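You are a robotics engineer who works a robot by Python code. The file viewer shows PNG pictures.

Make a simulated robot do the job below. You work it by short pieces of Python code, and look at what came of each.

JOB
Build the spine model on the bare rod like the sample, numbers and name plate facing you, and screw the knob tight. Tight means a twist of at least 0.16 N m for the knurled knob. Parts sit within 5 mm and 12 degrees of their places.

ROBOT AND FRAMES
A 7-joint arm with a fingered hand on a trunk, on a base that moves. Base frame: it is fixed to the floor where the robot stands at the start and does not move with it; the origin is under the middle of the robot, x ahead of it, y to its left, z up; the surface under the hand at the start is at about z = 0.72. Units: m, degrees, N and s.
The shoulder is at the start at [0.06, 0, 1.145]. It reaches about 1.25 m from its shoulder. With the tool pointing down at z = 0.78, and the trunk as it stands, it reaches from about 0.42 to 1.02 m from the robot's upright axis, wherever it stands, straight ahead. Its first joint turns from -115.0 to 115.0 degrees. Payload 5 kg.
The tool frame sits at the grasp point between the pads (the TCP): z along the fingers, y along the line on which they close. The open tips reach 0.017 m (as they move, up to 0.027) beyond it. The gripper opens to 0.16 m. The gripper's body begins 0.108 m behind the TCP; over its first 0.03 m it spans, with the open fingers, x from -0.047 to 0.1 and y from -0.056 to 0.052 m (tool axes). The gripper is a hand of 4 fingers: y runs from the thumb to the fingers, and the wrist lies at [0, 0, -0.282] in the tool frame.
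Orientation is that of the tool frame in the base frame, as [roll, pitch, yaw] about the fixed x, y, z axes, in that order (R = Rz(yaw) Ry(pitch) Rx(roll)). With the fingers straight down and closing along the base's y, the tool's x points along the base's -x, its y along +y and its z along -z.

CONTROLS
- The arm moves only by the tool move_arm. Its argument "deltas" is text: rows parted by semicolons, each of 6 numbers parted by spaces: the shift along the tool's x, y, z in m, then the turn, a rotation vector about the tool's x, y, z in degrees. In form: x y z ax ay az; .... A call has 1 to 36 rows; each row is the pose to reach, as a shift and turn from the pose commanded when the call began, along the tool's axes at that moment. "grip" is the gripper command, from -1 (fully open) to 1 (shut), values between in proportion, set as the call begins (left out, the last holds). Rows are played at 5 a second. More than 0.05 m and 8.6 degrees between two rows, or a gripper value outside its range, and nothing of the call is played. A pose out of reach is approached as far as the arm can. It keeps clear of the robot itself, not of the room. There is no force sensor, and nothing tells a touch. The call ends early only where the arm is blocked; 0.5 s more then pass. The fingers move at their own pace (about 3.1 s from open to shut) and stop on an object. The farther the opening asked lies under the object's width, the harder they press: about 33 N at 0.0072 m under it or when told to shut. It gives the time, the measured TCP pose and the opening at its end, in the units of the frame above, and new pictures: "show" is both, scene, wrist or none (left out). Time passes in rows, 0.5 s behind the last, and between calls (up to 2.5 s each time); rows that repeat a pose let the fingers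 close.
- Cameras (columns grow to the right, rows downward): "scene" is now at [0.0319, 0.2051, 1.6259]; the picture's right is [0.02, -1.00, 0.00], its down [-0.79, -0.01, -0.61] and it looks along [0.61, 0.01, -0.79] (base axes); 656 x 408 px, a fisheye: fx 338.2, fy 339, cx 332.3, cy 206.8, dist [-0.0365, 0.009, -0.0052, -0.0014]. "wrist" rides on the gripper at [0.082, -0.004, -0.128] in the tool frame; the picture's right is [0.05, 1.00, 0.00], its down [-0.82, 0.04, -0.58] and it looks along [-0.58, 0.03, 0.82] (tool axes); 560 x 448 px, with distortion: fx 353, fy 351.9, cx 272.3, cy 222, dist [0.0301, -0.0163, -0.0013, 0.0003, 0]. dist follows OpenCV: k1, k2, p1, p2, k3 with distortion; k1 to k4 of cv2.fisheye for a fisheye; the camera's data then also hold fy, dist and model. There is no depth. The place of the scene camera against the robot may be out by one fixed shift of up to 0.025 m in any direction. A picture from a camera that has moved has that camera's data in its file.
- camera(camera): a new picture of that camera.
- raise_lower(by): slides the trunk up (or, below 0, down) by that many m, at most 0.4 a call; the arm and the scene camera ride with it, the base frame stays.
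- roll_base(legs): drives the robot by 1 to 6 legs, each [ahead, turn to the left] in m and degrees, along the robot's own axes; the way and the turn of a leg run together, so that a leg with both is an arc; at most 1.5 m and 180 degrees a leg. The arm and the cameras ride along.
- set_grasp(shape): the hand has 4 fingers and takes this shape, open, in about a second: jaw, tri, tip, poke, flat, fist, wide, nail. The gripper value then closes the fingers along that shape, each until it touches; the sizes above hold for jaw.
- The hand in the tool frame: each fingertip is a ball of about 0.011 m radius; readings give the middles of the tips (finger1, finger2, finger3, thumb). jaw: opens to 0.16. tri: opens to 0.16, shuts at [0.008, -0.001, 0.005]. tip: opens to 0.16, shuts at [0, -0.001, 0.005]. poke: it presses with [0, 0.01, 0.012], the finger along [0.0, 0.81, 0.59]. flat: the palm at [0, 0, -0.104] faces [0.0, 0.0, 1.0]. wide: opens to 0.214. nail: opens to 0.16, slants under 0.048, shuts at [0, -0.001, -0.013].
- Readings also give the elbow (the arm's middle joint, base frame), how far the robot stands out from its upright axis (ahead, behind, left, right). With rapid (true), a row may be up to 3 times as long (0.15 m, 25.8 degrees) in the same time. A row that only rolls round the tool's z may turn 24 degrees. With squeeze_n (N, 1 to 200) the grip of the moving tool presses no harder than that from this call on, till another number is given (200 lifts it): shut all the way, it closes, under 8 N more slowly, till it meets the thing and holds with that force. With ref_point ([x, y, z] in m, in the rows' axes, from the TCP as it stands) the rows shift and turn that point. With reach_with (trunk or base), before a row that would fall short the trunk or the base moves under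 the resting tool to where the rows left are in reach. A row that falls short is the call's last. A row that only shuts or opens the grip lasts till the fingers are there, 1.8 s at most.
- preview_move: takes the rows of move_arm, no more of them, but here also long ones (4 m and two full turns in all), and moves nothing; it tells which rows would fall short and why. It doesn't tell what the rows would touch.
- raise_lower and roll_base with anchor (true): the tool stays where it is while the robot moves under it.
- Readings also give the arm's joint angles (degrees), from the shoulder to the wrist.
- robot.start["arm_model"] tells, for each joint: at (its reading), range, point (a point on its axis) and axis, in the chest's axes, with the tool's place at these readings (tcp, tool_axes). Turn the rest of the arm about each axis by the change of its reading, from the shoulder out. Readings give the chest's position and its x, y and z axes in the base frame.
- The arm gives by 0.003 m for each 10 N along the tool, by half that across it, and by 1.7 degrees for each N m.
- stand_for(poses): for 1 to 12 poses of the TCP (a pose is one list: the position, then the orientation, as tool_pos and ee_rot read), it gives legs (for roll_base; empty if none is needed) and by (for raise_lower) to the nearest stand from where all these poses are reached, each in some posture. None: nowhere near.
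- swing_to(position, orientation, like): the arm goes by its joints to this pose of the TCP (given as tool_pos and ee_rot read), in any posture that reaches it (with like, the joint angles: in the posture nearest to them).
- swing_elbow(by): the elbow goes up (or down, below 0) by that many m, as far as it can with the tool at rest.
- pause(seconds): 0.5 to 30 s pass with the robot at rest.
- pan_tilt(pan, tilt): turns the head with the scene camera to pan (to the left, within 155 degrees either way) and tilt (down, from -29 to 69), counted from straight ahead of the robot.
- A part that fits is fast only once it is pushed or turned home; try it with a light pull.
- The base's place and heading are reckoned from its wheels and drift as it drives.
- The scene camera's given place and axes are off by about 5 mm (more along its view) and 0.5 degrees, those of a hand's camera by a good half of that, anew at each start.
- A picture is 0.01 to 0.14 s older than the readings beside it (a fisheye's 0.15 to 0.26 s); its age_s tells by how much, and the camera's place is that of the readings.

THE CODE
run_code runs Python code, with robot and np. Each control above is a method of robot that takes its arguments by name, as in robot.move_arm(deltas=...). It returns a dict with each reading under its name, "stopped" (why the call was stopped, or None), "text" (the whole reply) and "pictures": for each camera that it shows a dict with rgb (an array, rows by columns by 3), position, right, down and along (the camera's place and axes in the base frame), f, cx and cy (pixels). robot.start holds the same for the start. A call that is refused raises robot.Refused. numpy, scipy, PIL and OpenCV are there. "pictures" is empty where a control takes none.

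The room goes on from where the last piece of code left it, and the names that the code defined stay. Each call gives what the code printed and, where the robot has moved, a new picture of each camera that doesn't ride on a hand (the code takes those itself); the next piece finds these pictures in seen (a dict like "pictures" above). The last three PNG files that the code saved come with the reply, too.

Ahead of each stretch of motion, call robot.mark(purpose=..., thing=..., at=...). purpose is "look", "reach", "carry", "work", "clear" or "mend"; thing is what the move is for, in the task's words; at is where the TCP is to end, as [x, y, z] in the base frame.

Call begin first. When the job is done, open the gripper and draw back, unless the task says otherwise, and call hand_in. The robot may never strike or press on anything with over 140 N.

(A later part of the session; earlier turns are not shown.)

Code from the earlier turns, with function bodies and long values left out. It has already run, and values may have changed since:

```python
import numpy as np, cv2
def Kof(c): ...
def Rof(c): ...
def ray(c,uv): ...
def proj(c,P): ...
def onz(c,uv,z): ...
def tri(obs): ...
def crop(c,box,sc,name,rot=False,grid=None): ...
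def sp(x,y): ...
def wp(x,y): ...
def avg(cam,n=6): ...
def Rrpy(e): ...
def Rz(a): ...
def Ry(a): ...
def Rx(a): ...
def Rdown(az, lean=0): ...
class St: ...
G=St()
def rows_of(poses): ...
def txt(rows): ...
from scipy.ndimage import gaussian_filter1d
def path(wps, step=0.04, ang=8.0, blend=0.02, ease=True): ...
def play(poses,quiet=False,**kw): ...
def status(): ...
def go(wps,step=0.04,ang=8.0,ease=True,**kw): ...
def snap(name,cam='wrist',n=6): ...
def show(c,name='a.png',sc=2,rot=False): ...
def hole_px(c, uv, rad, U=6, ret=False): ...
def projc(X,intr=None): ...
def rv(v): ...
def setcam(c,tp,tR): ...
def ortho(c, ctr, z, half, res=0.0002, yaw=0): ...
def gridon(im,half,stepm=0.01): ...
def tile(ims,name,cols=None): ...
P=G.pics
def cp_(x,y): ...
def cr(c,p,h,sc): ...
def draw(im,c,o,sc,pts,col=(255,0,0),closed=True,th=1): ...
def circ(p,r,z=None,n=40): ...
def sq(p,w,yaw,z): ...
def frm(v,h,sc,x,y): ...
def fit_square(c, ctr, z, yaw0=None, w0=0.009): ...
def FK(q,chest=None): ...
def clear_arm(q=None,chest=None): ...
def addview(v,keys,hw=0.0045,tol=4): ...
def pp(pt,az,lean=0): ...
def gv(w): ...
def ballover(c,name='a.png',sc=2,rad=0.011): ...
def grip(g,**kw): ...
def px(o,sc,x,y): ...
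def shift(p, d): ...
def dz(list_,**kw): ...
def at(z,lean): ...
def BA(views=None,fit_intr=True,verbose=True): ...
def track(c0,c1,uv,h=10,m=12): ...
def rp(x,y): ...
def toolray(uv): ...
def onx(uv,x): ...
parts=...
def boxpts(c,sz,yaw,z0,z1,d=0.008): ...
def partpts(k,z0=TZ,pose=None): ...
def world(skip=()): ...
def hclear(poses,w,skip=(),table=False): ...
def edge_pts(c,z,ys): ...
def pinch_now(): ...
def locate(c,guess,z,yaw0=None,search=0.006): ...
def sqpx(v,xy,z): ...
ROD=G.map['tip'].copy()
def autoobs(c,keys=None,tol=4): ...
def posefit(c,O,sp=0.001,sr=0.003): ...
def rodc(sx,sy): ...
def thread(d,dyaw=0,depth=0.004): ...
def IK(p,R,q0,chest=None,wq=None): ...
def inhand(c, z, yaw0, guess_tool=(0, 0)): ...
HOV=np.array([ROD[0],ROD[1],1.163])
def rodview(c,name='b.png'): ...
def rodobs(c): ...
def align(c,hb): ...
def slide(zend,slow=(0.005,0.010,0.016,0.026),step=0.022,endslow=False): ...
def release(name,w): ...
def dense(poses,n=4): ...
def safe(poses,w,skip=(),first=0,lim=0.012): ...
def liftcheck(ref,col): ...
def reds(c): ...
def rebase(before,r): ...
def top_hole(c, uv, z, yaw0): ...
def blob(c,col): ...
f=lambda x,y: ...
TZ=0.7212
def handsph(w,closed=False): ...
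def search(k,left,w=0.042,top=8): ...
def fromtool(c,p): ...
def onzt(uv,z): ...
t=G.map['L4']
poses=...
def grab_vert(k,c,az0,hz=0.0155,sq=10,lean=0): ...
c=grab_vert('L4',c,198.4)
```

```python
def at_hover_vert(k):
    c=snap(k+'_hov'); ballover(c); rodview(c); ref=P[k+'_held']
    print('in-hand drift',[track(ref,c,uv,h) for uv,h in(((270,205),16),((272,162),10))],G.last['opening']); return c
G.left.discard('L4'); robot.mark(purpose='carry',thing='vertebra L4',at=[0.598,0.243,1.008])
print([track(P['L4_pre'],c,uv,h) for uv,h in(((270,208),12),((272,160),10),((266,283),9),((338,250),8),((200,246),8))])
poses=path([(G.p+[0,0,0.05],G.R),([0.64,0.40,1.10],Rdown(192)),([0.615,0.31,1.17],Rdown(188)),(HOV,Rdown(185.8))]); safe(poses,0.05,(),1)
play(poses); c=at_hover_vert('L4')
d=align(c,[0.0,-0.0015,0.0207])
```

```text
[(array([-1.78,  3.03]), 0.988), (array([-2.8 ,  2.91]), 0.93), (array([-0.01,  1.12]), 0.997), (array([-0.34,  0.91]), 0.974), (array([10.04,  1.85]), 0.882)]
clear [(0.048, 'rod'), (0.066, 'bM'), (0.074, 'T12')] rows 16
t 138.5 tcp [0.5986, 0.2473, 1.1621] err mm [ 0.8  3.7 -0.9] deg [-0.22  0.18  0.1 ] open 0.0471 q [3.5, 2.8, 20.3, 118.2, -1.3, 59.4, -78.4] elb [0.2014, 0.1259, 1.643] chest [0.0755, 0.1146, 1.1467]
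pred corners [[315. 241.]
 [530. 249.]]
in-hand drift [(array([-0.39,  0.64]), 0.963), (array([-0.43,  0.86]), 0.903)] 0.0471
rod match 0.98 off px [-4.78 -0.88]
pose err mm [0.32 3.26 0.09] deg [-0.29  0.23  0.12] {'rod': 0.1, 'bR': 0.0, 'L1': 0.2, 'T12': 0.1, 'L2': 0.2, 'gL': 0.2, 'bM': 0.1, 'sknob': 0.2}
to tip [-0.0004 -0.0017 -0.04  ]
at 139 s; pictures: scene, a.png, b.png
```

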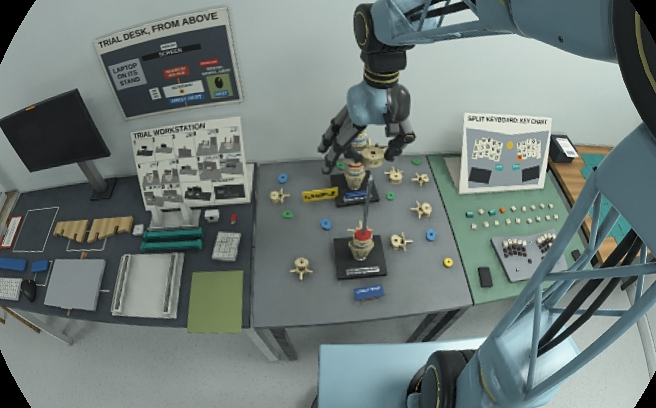

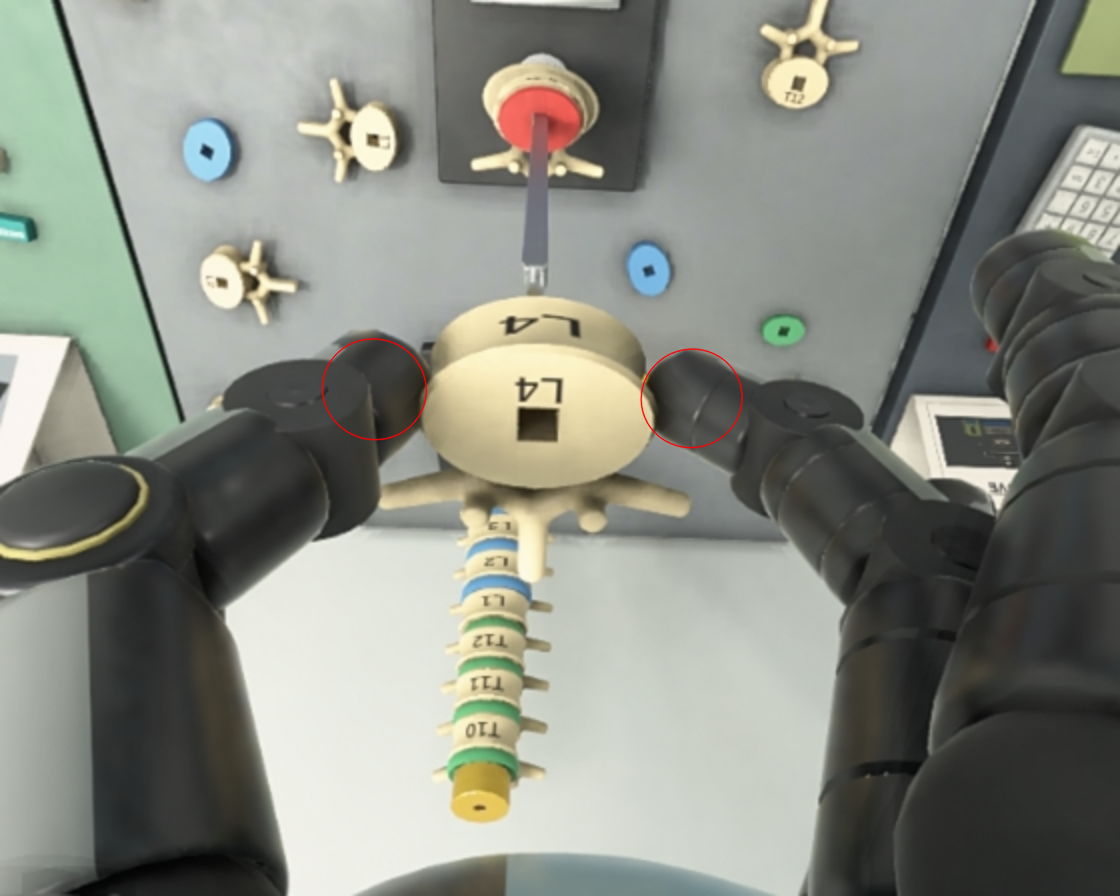

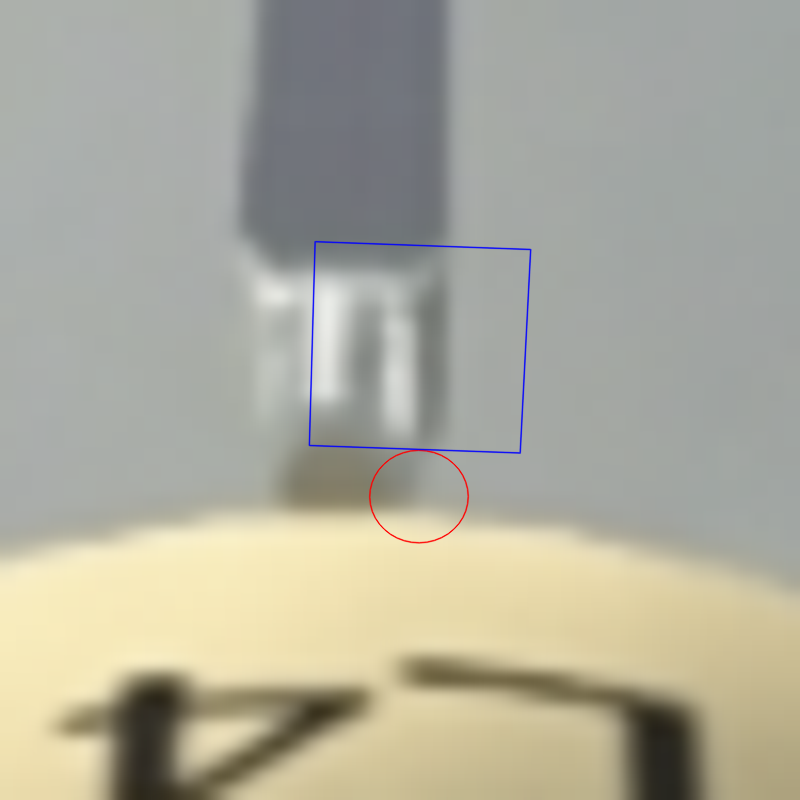

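```python
def rodline(c,row):
    # centre column of the rod in a picture row, near its predicted place
    zs=np.linspace(0.9,1.088,95); uv=proj(c,np.c_[np.full(95,ROD[0]),np.full(95,ROD[1]),zs]-0.004*np.r_[c['eR'][:2,0],0]*-1); i=np.abs(uv[:,1]-row).argmin(); u0=uv[i]
    pt=np.array([ROD[0],ROD[1],zs[i]])+0.004*np.r_[c['eR'][:2,0],0]; hw=0.004*353/((pt-c['position'])@c['along'])
    y=int(round(u0[1])); g=c['rgb'][y-2:y+3].astype(float).mean(0); gr=np.abs(np.gradient(g,axis=0)).sum(1)
    xs=np.arange(-6,6.01,0.1); sc=[np.interp(u0[0]+x-hw,np.arange(560),gr)+np.interp(u0[0]+x+hw,np.arange(560),gr) for x in xs]
    return xs[int(np.argmax(gaussian_filter1d(sc,4)))]*0.004/hw
def engaged(k,hb,ref,col=None):
    c=snap(k+'_eng',n=4); posefit(c,autoobs(c),sp=np.array([0.002,0.002,0.001]))
    e=ROD-fromtool(c,hb); lat=np.median([rodline(c,r) for r in(120,128,136)])
    e[:2]+=lat*c['eR'][:2,1]
    sh=(blob(c,col)-blob(ref,col))[:2] if col else track(ref,c,(272,162),10)[0]
    print('engaged: offset mm',(e*1000).round(1),'lat',round(lat*1000,2),'shift px',sh)
    if np.abs(sh).max()>1.5: ballover(c); raise RuntimeError('part moved')
    return e
def slide(zend,e=(0,0),slow=(0.005,0.010,0.016,0.026),step=0.024,endslow=False):
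    L=G.p[2]-zend; ds=[s for s in slow if s<L-0.002]; s=ds[-1] if ds else 0
    tail=[0.011,0.003,0] if endslow else [0.008,0]
    tail=[L-t for t in tail if L-t>s+0.001]; n=int(np.ceil((tail[0]-s)/step))
    ds+=list(np.linspace(s,tail[0],n+1)[1:])+tail[1:]
    return play([(G.p+[e[0],e[1],-z],G.R) for z in ds])
hb=[0.0,-0.0015,0.0207]
thread(d+[0,0.0006,0]); e=engaged('L4',hb,P['L4_hov'])
```

```text
t 140.1 tcp [0.5998, 0.2432, 1.1185] err mm [ 2.4  0.7 -0.5] deg [-0.22  0.18  0.1 ] open 0.0471 q [3.3, 5.3, 20.1, 121.5, -2.4, 53.8, -77.6] elb [0.2235, 0.1236, 1.6381] chest [0.0755, 0.1146, 1.1467]
pose err mm [-0.99  1.04  0.73] deg [-0.17  0.01  0.14] {'bR': 0.1, 'L1': 0.2, 'T12': 0.1, 'L2': 0.2, 'gL': 0.1, 'bM': 0.1}
engaged: offset mm [1.3 0.8 3.4] lat -0.78 shift px [0.03 0.01]
at 140 s; pictures: scene
```

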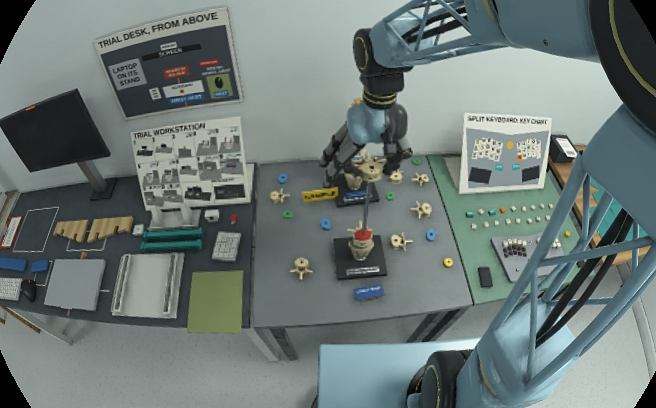

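```python
slide(1.008,(0.0002,0.0007))
c=snap('tmp',n=3); print(track(P['L4_hov'],c,(272,162),10)); ballover(c)
_hs=handsph
G.nail=False
def handsph(w,closed=False):
    S=_hs(w,closed)
    if G.nail and w<0.06:
        f=w/2+0.011
        S[0:3]=[[0,f,-0.011,0.011],[0,f+0.012,-0.014,0.012],[0,f+0.025,-0.018,0.013]]
        S[13:16]=[[0,-f-0.002,-0.014,0.0125],[0,-f-0.014,-0.015,0.014],[0,-f-0.028,-0.018,0.015]]
        S[3,1]=f+0.025; S[4,1]=f+0.022; S[16,1]=-f-0.028; S[17,1]=-f-0.026
    return S
G.nail=True
for k in('bM','bR','bF','gM','gL'):
    x,y,a,A,B,h=parts[k]
    for az,w in ((a,2*B),(a+180,2*B))+(((a+90,2*A),(a+270,2*A)) if k[0]=='g' else ()):
        print(k,round(az%360),round(w,3),hclear([(np.array([x,y,TZ+d]),Rdown(az)) for d in(0,0.03,0.1)],w+0.011,skip=(k,)))
G.nail=False
```

```text
t 142.3 tcp [0.598, 0.2457, 1.0081] err mm [0.4 2.5 0.1] deg [ 0.19  0.12 -0.  ] open 0.0472 q [1.5, 14.2, 19.2, 127.7, -7.1, 39.1, -73.1] elb [0.3011, 0.1226, 1.6194] chest [0.0753, 0.1145, 1.1467]
(array([ 0.23, -0.95]), 0.959)
bM 30 0.033 [(-0.009, 'sample'), (0.027, 'sign'), (0.053, 'stack')]
bM 210 0.033 [(0.016, 'stack'), (0.03, 'sample'), (0.04, 'T12')]
bR 338 0.033 [(0.028, 'L1'), (0.028, 'L2'), (0.036, 'knob')]
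bR 158 0.033 [(0.005, 'L1'), (0.03, 'L2'), (0.042, 'base')]
bF 0 0.033 [(-0.012, 'wall'), (0.036, 'sample'), (0.047, 'T11')]
bF 180 0.033 [(-0.005, 'boardL'), (0.025, 'wall'), (0.046, 'T11')]
gM 332 0.028 [(-0.01, 'sample'), (-0.003, 'L2'), (0.047, 'L3')]
gM 152 0.028 [(-0.009, 'sample'), (0.024, 'L2'), (0.049, 'L3')]
gM 62 0.037 [(-0.006, 'L3'), (0.004, 'T10'), (0.012, 'sample')]
gM 242 0.037 [(-0.009, 'L3'), (0.019, 'sample'), (0.039, 'T10')]
gL 92 0.028 [(-0.005, 'T11'), (0.005, 'bF'), (0.009, 'sign')]
gL 272 0.028 [(0.002, 'T11'), (0.034, 'sign'), (0.044, 'T12')]
gL 182 0.037 [(0.015, 'boardL'), (0.025, 'sign'), (0.028, 'T11')]
gL 2 0.037 [(-0.008, 'bM'), (0.0, 'sign'), (0.027, 'T11')]
at 142 s; pictures: scene, a.png
```

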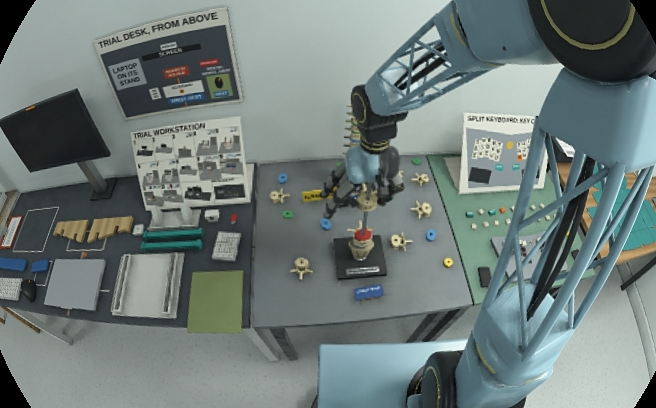

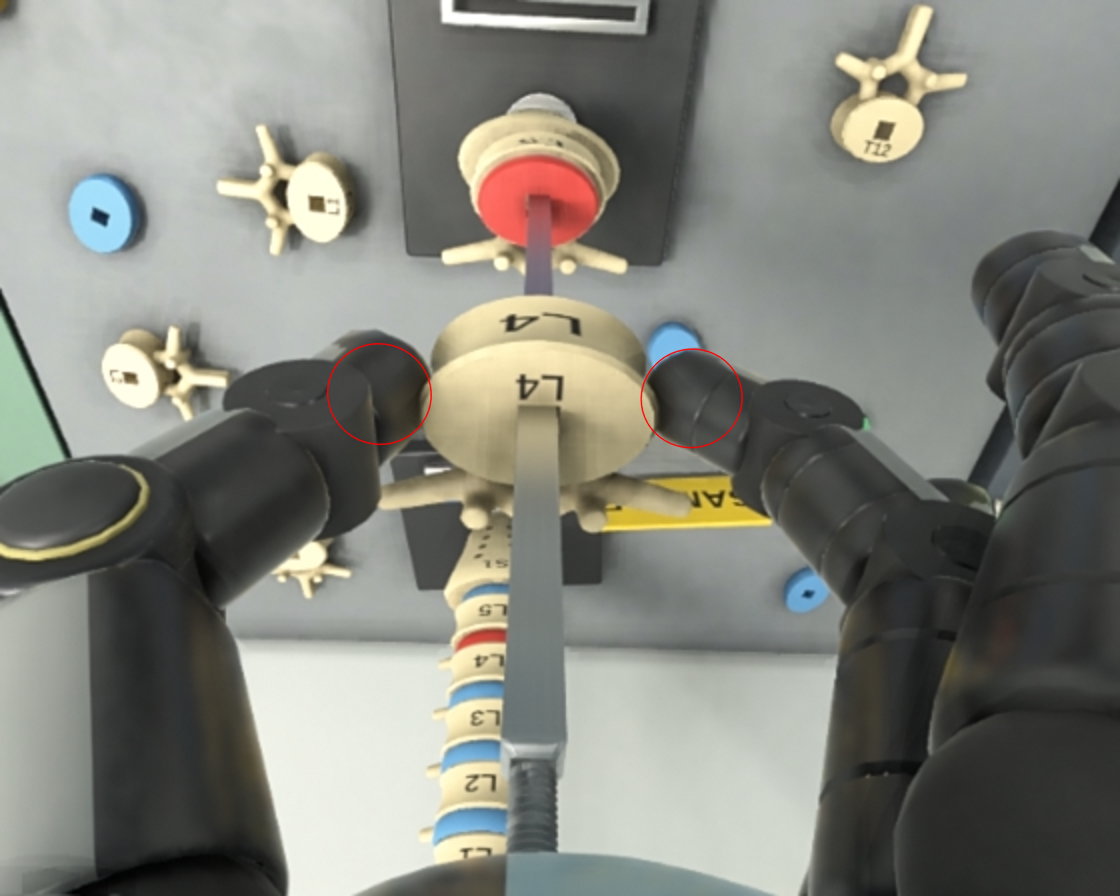

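```python
robot.mark(purpose='clear',thing='vertebra L4',at=[0.598,0.245,1.008])
G.last=robot.set_grasp(shape='nail'); G.stack=0.8885; G.nail=True
c=snap('w50'); show(c,'b.png',2,True)
t=G.map['bM']; Rg=Rdown(210.4,-4)
poses=path([(G.p+[0.075,0.015,0.04],Rdown(190)),([t[0]+0.012,t[1]+0.008,1.0],Rg),([t[0]+0.008,t[1]+0.005,0.82],Rg),([t[0],t[1],0.762],Rg)])
safe(poses[:5],0.14,('bM',),1); safe(poses,0.045,('bM',),5)
robot.mark(purpose='reach',thing='blue disc',at=[0.721,0.351,0.722])
play(poses,grip=gv(0.044)); print(clear_arm())
c=snap('w51'); ballover(c); print(locate(c,t,0.7323,210.4),t,c['tips'])
```

```text
clear [(0.025, 'rod'), (0.087, 'sample'), (0.129, 'stack')] rows 5
clear [(0.028, 'stack'), (0.039, 'sample'), (0.052, 'T12')] rows 13
t 146.3 tcp [0.7232, 0.3521, 0.7635] err mm [1.9 1.2 1.5] deg [-0.07 -0.27  0.01] open 0.0457 q [-10.8, 50.7, 15.0, 103.9, -23.5, 32.5, -79.0] elb [0.5365, 0.204, 1.4299] chest [0.0754, 0.1146, 1.147]
{'rod': 0.062, 'sample': 0.088}
(array([0.7203, 0.3503, 0.7323]), np.float64(210.34019546685803), np.float64(8.575796086500587)) [0.7213 0.3509 0.7319] [[0.03, 0.124, -0.0143], [-0.0001, 0.031, -0.0114], [-0.03, 0.1238, -0.014], [-0.0001, -0.0368, -0.0129]]
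at 146 s; pictures: scene, b.png, a.png
```

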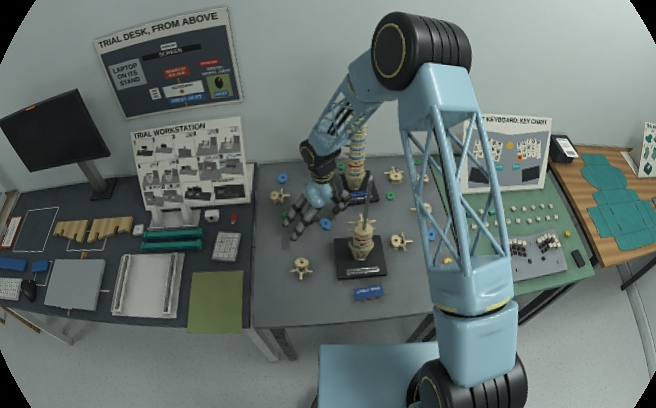

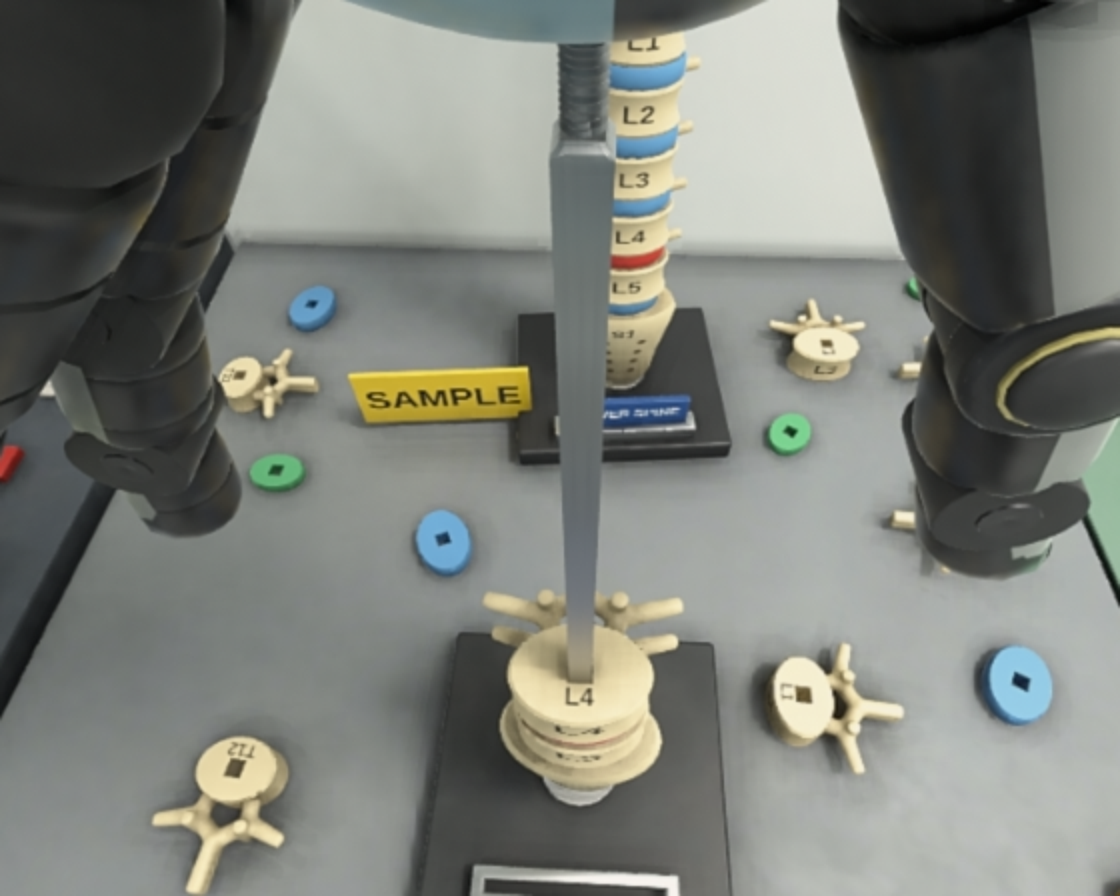

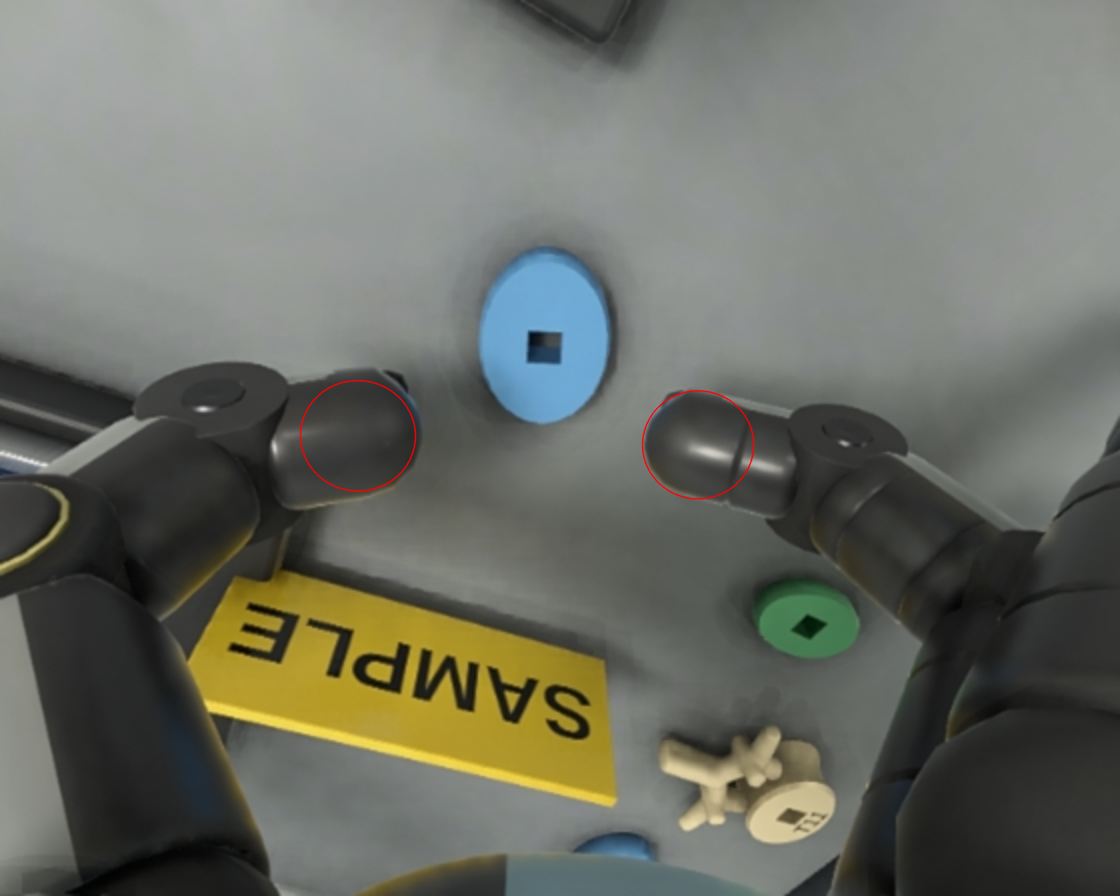

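```python
NP=np.array([0,-0.002,-0.012])
def grab_disc(k,c,az0,col,lean=0,press=0.001):
    t=G.map[k].copy(); t[2]=TZ+(0.0083 if col=='g' else 0.011); p,y,w=locate(c,t,t[2],az0); q=0.6*p+0.4*t
    assert np.linalg.norm(p-t)<0.005 and 8<w<9.3,(p,t,w)
    R=Rdown(y,lean); tp=np.array([q[0],q[1],0])-R@NP; tp[2]=TZ-press
    L=G.p[2]-tp[2]; play([(G.p+(tp-G.p)*[f,f,0]+[0,0,-z],R) for f,z in((0.6,0.2*L),(1,0.55*L),(1,L-0.006),(1,L-0.002),(1,L))])
    c=snap(k+'_pre'); h,dy,w=inhand(c,t[2],y); print('before',h,round(dy,1),round(w,2),c['tips'])
    if abs(h[0])>0.004 or abs(h[1]+0.002)>0.004: ballover(c); raise RuntimeError('off centre')
    grip(1,squeeze_n=5); status()
    c=snap(k+'_held'); ballover(c); h,dy,w=inhand(c,t[2],y); print('held',h,round(dy,1),round(w,2)); G.h,G.dy=h,dy
    return c
def liftcheck(ref,col):
    dz([-0.008,-0.016,-0.028],quiet=True,squeeze_n=3); c=snap('lift',n=3); d=blob(c,col)-blob(ref,col); print('lift',d,G.last['opening'])
    if np.abs(d).max()>2.5: ballover(c); raise RuntimeError('slipped')
c=grab_disc('bM',c,210.4,'b',-4); print(clear_arm())
```

```text
t 147.8 tcp [0.7202, 0.3532, 0.7204] err mm [1.2 1.3 0.2] deg [-0.07 -0.27  0.07] open 0.0425 q [-12.1, 54.6, 13.6, 102.9, -24.7, 29.4, -77.8] elb [0.5568, 0.2124, 1.4038] chest [0.0754, 0.1146, 1.147]
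before [ 0.0009 -0.0027 -0.012 ] -0.7 8.56 [[0.0307, 0.1219, -0.0129], [-0.0001, 0.0325, -0.0122], [-0.0303, 0.123, -0.0128], [-0.0001, -0.0347, -0.0142]]
t 148.9 open 0.0308 [0.0009, 0.025, -0.0121] [0.0007, -0.029, -0.014] None
t 148.9 tcp [0.7206, 0.3531, 0.7202] err mm [1.6 1.2 0. ] deg [ 0.1  -0.17  0.06] open 0.0308 q [-12.0, 54.7, 13.6, 102.9, -24.7, 29.3, -77.9] elb [0.5591, 0.2158, 1.4004] chest [0.0755, 0.1146, 1.147]
held [ 0.0004 -0.0017 -0.012 ] -0.6 8.55
{'rod': 0.045, 'sample': 0.091}
at 149 s; pictures: scene, a.png
```

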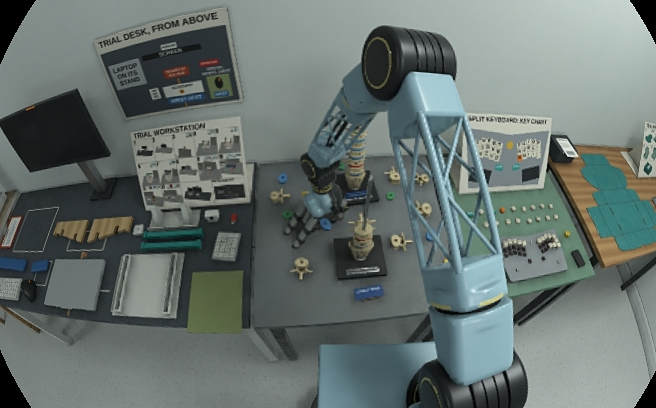

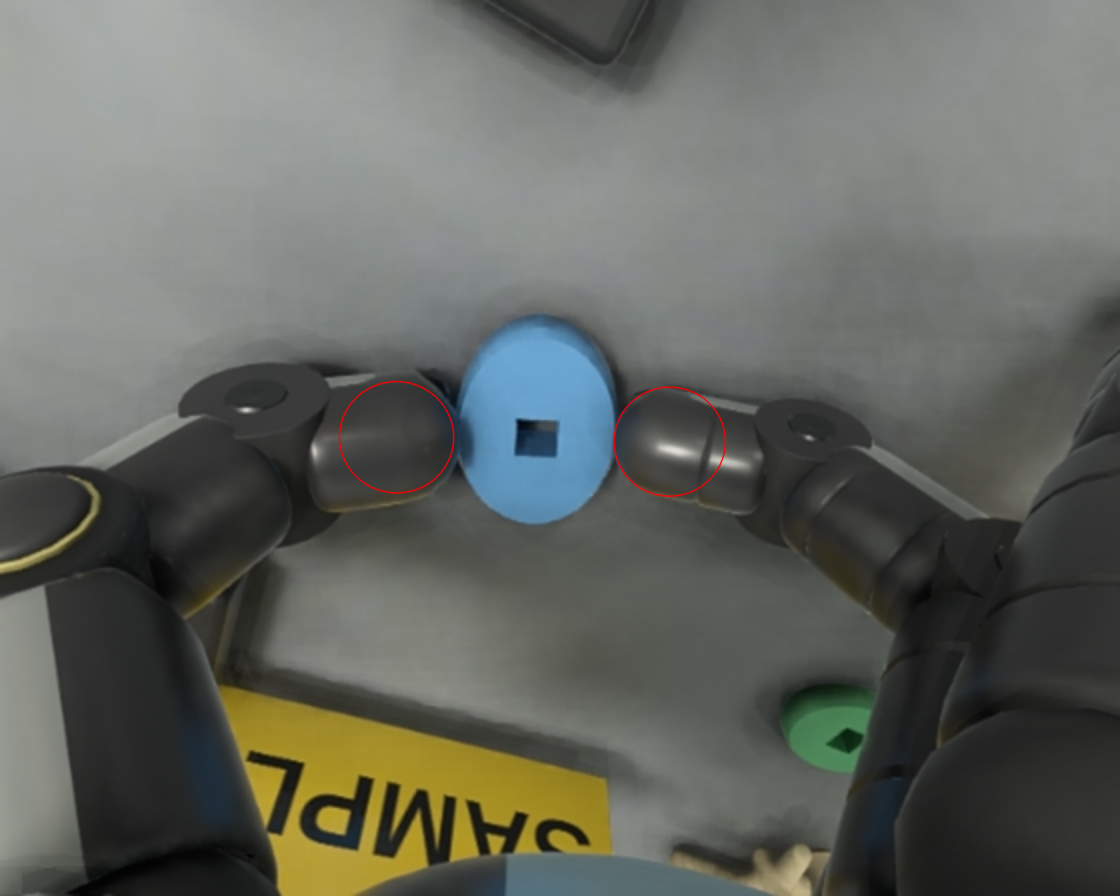

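```python
G.left.discard('bM'); robot.mark(purpose='carry',thing='blue disc',at=[0.598,0.243,1.008])
liftcheck(P['bM_held'],'b')
HOVD=np.array([0.5985,0.2435,1.152])
poses=path([(G.p+[0.006,0.004,0.12],G.R),([0.705,0.335,1.10],Rdown(150,-4)),([0.65,0.28,1.165],Rdown(115,-4)),(HOVD,Rdown(97,-4))]); safe(poses,0.033)
play(poses); c=snap('bM_hov'); ballover(c); o=rodview(c); print(blob(c,'b')-blob(P['bM_held'],'b'))
```

```text
lift [-0.45 -0.93 -0.54] 0.0289
clear [(0.025, 'stack'), (0.04, 'sample'), (0.045, 'T12')] rows 19
t 154.3 tcp [0.6011, 0.2437, 1.1508] err mm [ 2.6  0.2 -1.2] deg [-0.11  0.09 -0.19] open 0.029 q [-9.7, 2.9, 3.8, 119.6, 4.4, 57.2, 4.2] elb [0.2008, 0.1271, 1.6441] chest [0.0756, 0.1132, 1.1466]
pred corners [[295. 451.]
 [305. 240.]]
[  6.54 -10.93 -16.76]
at 154 s; pictures: scene, a.png, b.png
```

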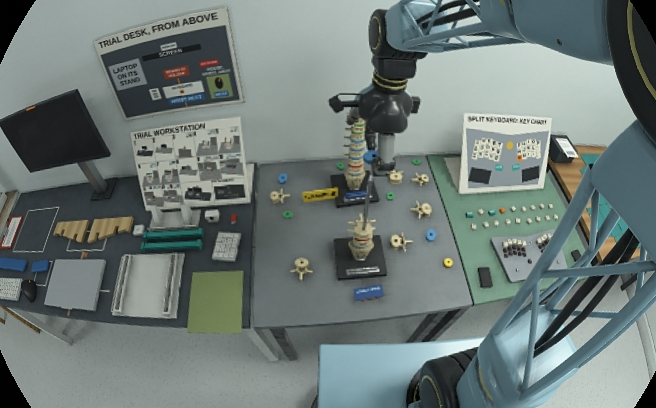

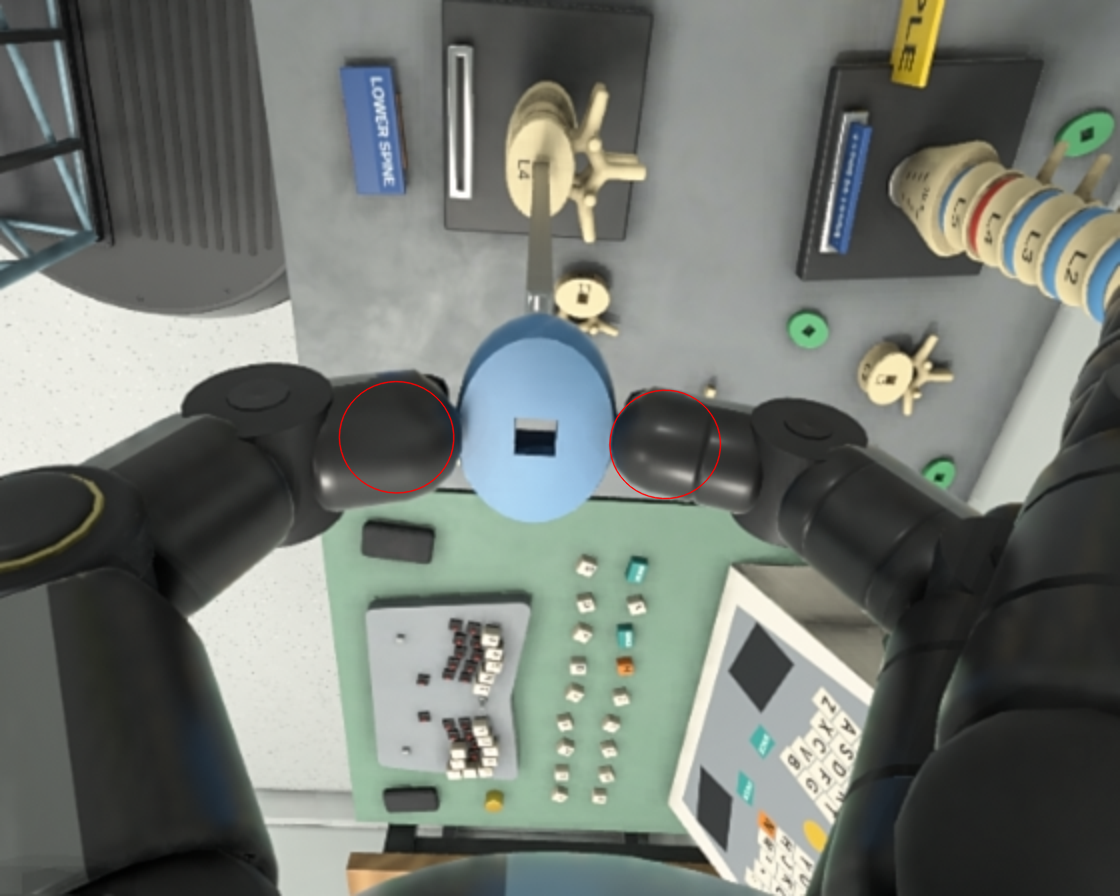

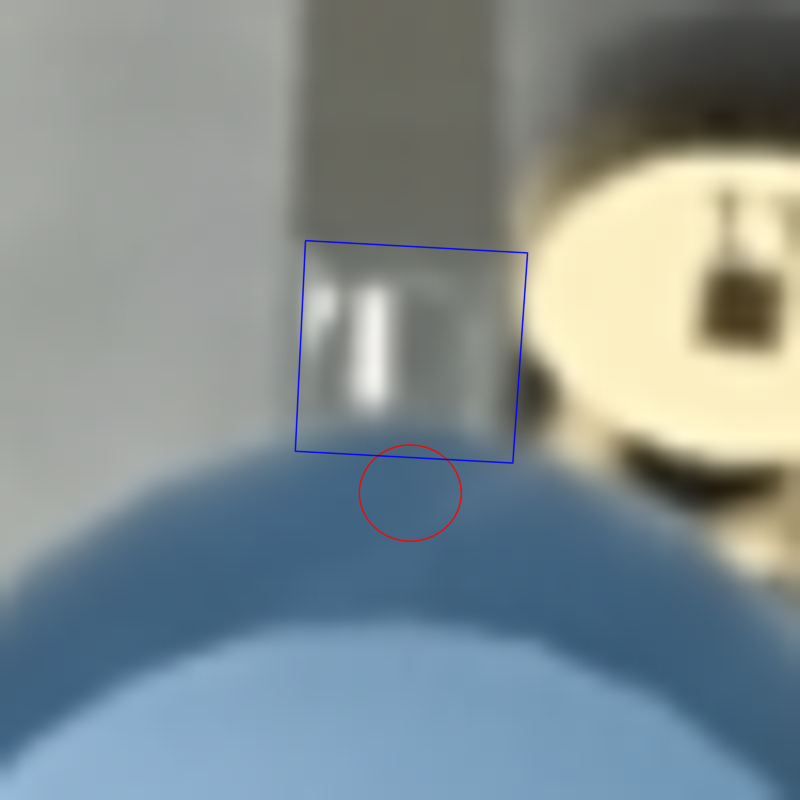

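```python
def blob(c,col):
    h=cv2.cvtColor(c['rgb'],cv2.COLOR_RGB2HSV).astype(int); H,S,V=h[...,0],h[...,1],h[...,2]
    m={'r':(H<10)|(H>170),'b':(H>92)&(H<115),'g':(H>55)&(H<88)}[col]&(S>45)&(V>55)
    w=np.zeros_like(m); w[145:275,215:325]=True; m=(m&w).astype(np.uint8); m=cv2.morphologyEx(m,cv2.MORPH_OPEN,np.ones((5,5)))
    cs,_=cv2.findContours(m,cv2.RETR_EXTERNAL,cv2.CHAIN_APPROX_NONE)
    if not cs: return np.zeros(3)
    M=cv2.moments(cv2.convexHull(max(cs,key=cv2.contourArea))); return np.array([M['m10']/M['m00'],M['m01']/M['m00'],np.sqrt(M['m00'])]).round(2)
print(blob(c,'b')-blob(P['bM_held'],'b'))
def align_tip(c,uv,hb):
    O=autoobs(c)+[('tip',ROD,np.array(uv),0.3)]; posefit(c,O,sp=np.array([0.002,0.002,0.001])); d=ROD-fromtool(c,hb); print('to tip',d); return d
def bottom(c,uv,ztop,th):
    ht=onzt([uv],ztop)[0]; hb=ht+c['cR'].T@np.array([0,0,-th]); print('hole bottom in tool',hb); return hb
hb=bottom(c,wp(535.5,438),-0.0108,0.011)
d=align_tip(c,px(o,16,391,477),hb)
thread(d); e=engaged('bM',hb,P['bM_hov'],'b'); crop(P['bM_eng'],(200,130,340,290),5,'a.png')
```

```text
[-0.08 -0.42 -3.38]
hole bottom in tool [-0.0013 -0.0017  0.0002]
pose err mm [ 0.69 -0.23  0.37] deg [-0.1  -0.    0.02] {'gF': 0.1, 'L1': 0.2, 'gM': 0.1, 'L3': 0.1, 'tip': 0.0}
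to tip [ 0.0001  0.0017 -0.0497]
t 155.7 tcp [0.5999, 0.2454, 1.0976] err mm [ 1.3  0.2 -0.7] deg [-0.21  0.07  0.01] open 0.029 q [-9.9, 6.3, 4.0, 123.1, 4.4, 50.4, 4.1] elb [0.2344, 0.1343, 1.6378] chest [0.0754, 0.1131, 1.1466]
pose err mm [-0.27 -0.24  0.8 ] deg [-0.13  0.02  0.12] {'knob': 0.2, 'gM': 0.0, 'L3': 0.2}
engaged: offset mm [ 0.7 -0.   3.6] lat -0.25 shift px [ 0.34 -0.03]
at 156 s; pictures: scene, a.png
```

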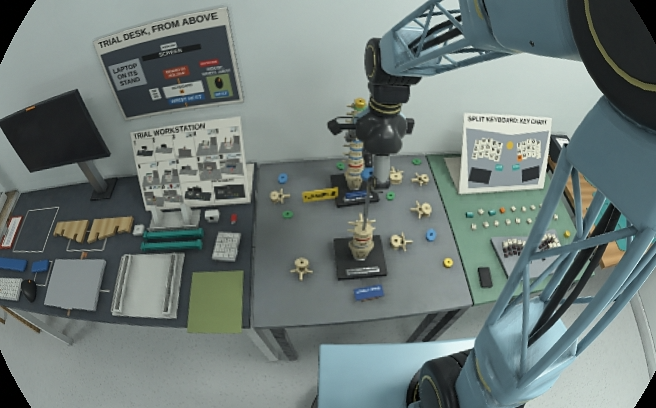

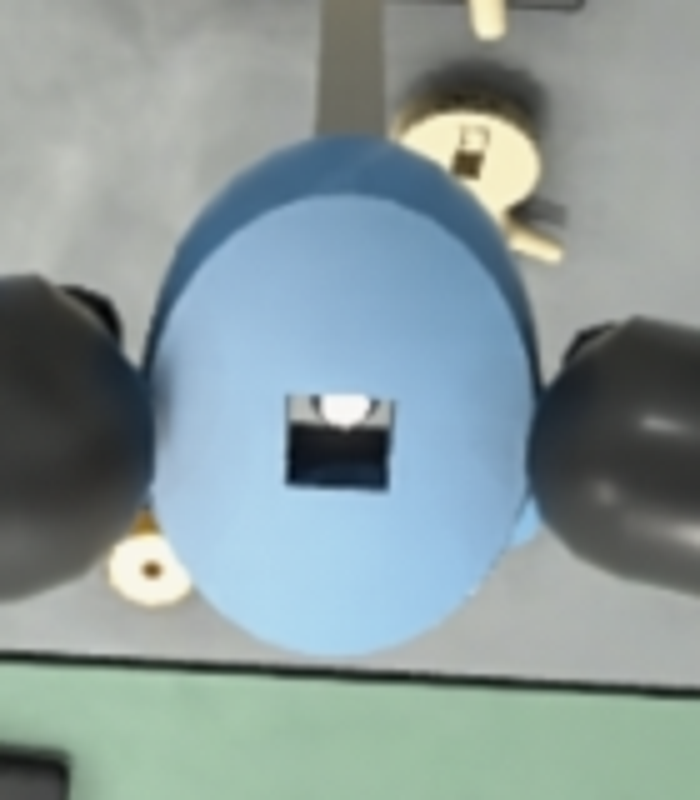

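```python
slide(1.008,(0.0003,0))
robot.mark(purpose='clear',thing='blue disc',at=[0.598,0.245,1.008])
G.last=robot.set_grasp(shape='tip'); G.stack=0.8995; G.nail=False
c=snap('w52'); show(c,'b.png',2)
t=G.map['L3']; Rg=Rdown(6)
poses=path([(G.p+[0.01,-0.075,0.04],Rdown(95)),([0.70,0.10,1.04],Rdown(55)),([0.88,0.10,0.90],Rg),([t[0],t[1],0.84],Rg),([t[0],t[1],0.79],Rg)])
safe(poses[:8],0.15,('L3',),1); safe(poses,0.06,('L3',),8)
print(hclear([pp([t[0],t[1],TZ+0.017],6)],0.06,('L3',)))
robot.mark(purpose='reach',thing='vertebra L3',at=[0.922,0.102,0.743])
play(poses,grip=gv(0.061)); print(clear_arm())
c=snap('w53'); ballover(c); print(locate(c,t,t[2],6),t,c['tips'])
```

```text
t 157.7 tcp [0.601, 0.2463, 1.0059] err mm [ 2.1  1.1 -2.1] deg [-0.21  0.07  0.01] open 0.0233 q [-10.0, 13.8, 4.2, 127.6, 4.6, 38.5, 3.4] elb [0.2952, 0.146, 1.6226] chest [0.0755, 0.1131, 1.1466]
clear [(0.026, 'rod'), (0.108, 'sample'), (0.117, 'stack')] rows 8
clear [(0.028, 'wall'), (0.036, 'T10'), (0.037, 'sample')] rows 18
[(0.003, 'T10'), (0.026, 'sample'), (0.028, 'wall')]
t 162.8 tcp [0.9238, 0.1012, 0.7932] err mm [ 2.5 -0.5  3.2] deg [ 0.09  0.11 -0.  ] open 0.0614 q [-8.7, 58.2, -15.7, 79.9, 19.3, 44.6, 70.2] elb [0.5763, 0.1711, 1.3741] chest [0.076, 0.113, 1.1449]
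{'rod': 0.148, 'sample': 0.069}
(array([0.9228, 0.1029, 0.7471]), np.float64(7.1820054126032815), np.float64(8.390075372058135)) [0.9213 0.1017 0.7471] [[0.0297, 0.1231, -0.0126], [-0.0005, 0.0408, 0.0065], [-0.0301, 0.1223, -0.0128], [-0.0003, -0.0437, 0.0041]]
at 163 s; pictures: scene, b.png, a.png
```

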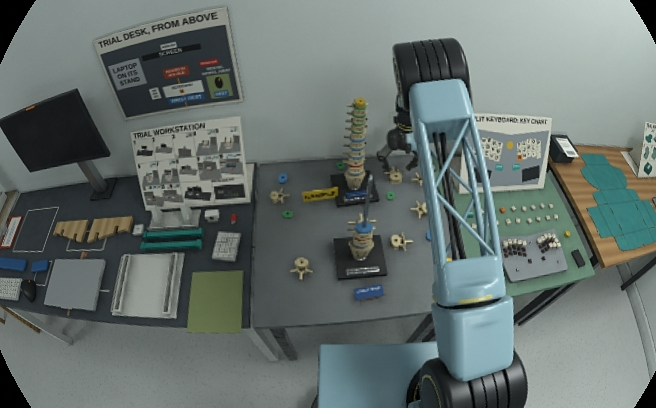

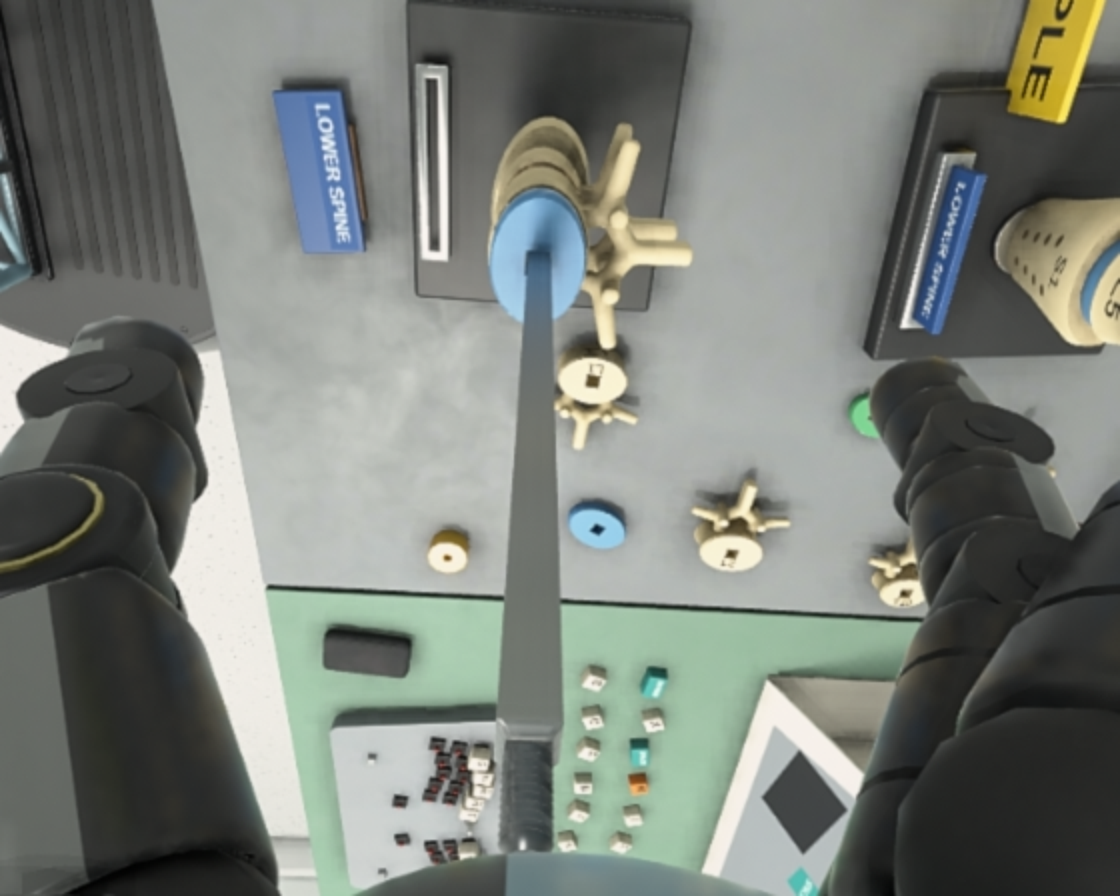

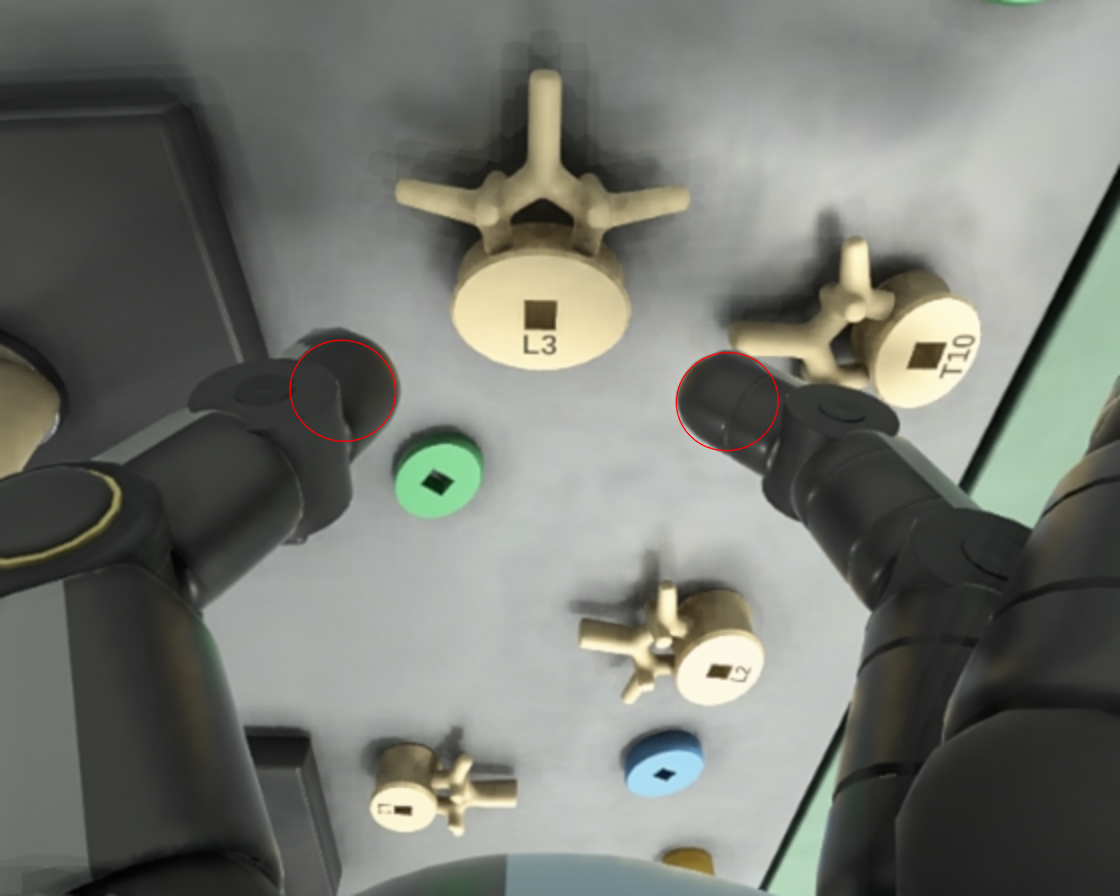

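```python
posefit(c,autoobs(c,tol=6),sp=0.003)
uT=hole_px(c,wp(926,354),7); print(tri([(c,uT),(P['w0'],G.obs['w0']['T10'])]),tri([(c,uT),(P['w35'],hole_px(P['w35'],(419.5,218.5),2))]))
print('spin tip',onz(c,wp(730,338),TZ+0.012))
def grab_vert(k,c,az0,hz=0.0155,sq=10,lean=0,wcmd=None,zerr=0):
    t=G.map[k]; p,y,w=locate(c,t,t[2]-zerr,az0); q=0.6*p+0.4*t
    assert np.linalg.norm((p-t)[:2])<0.005 and 8<w<9.3,(p,t,w)
    go([pp([q[0],q[1],TZ+hz-zerr],y,lean)],step=0.022)
    zt=t[2]-(G.last['tool_pos'][2]-G.p[2])*0.7
    c=snap(k+'_pre'); h,dy,w=inhand(c,zt,y); print('before',h,round(dy,1),round(w,2))
    if abs(h[0]+ (t[2]-TZ-hz)*np.sin(np.radians(lean)))>0.003 or abs(h[1])>0.004: ballover(c); raise RuntimeError('off centre')
    grip(1 if wcmd is None else gv(wcmd),squeeze_n=sq); status()
    c=snap(k+'_held'); ballover(c); h,dy,w=inhand(c,zt,y); print('held',h,round(dy,1),round(w,2),c['tips']); G.h,G.dy=h,dy
    return c
```

```text
pose err mm [ 0.1  -0.97  3.87] deg [-0.13 -0.17  0.09] {'bR': 0.1, 'L1': 0.2, 'gM': 0.1, 'L3': 0.2, 'L2': 0.3}
(array([ 0.923 , -0.0095,  0.7422]), [0.0, 0.0]) (array([ 0.9231, -0.0092,  0.7423]), [0.0001, 0.0001])
spin tip [[0.916  0.044  0.7332]]
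at 163 s; pictures: none, as the robot has not moved
```

```python
G.map['T10']=np.array([0.923,-0.0094,0.7422]); parts['T10']=(0.923,-0.0094,277,0.019,0.0145,0.021)
c=grab_vert('L3',c,6,hz=0.016,wcmd=0.040,zerr=0.0028)
```

```text
t 164.5 tcp [0.9249, 0.1017, 0.7409] err mm [ 3.5 -0.6  1.5] deg [-0.02  0.2  -0.28] open 0.0614 q [-8.0, 62.4, -14.7, 78.5, 19.8, 41.8, 69.2] elb [0.5927, 0.1686, 1.3413] chest [0.0759, 0.113, 1.1449]
before [ 0.0016 -0.0004 -0.0067] 0.9 8.3
t 165.8 open 0.0447 [-0.0004, 0.0315, 0.006] [-0.0002, -0.0352, 0.0041] None
t 165.8 tcp [0.9235, 0.1002, 0.7421] err mm [ 2.1 -2.1  2.7] deg [-0.22  0.17 -0.28] open 0.0447 q [-8.2, 62.4, -14.9, 78.5, 19.6, 41.8, 69.3] elb [0.5936, 0.1697, 1.3378] chest [0.0758, 0.1131, 1.145]
held [ 0.0011 -0.001  -0.0067] 0.8 8.49 [[0.0299, 0.1108, -0.003], [-0.0004, 0.0315, 0.006], [-0.0294, 0.116, -0.0059], [-0.0002, -0.0352, 0.0041]]
at 166 s; pictures: scene, a.png
```

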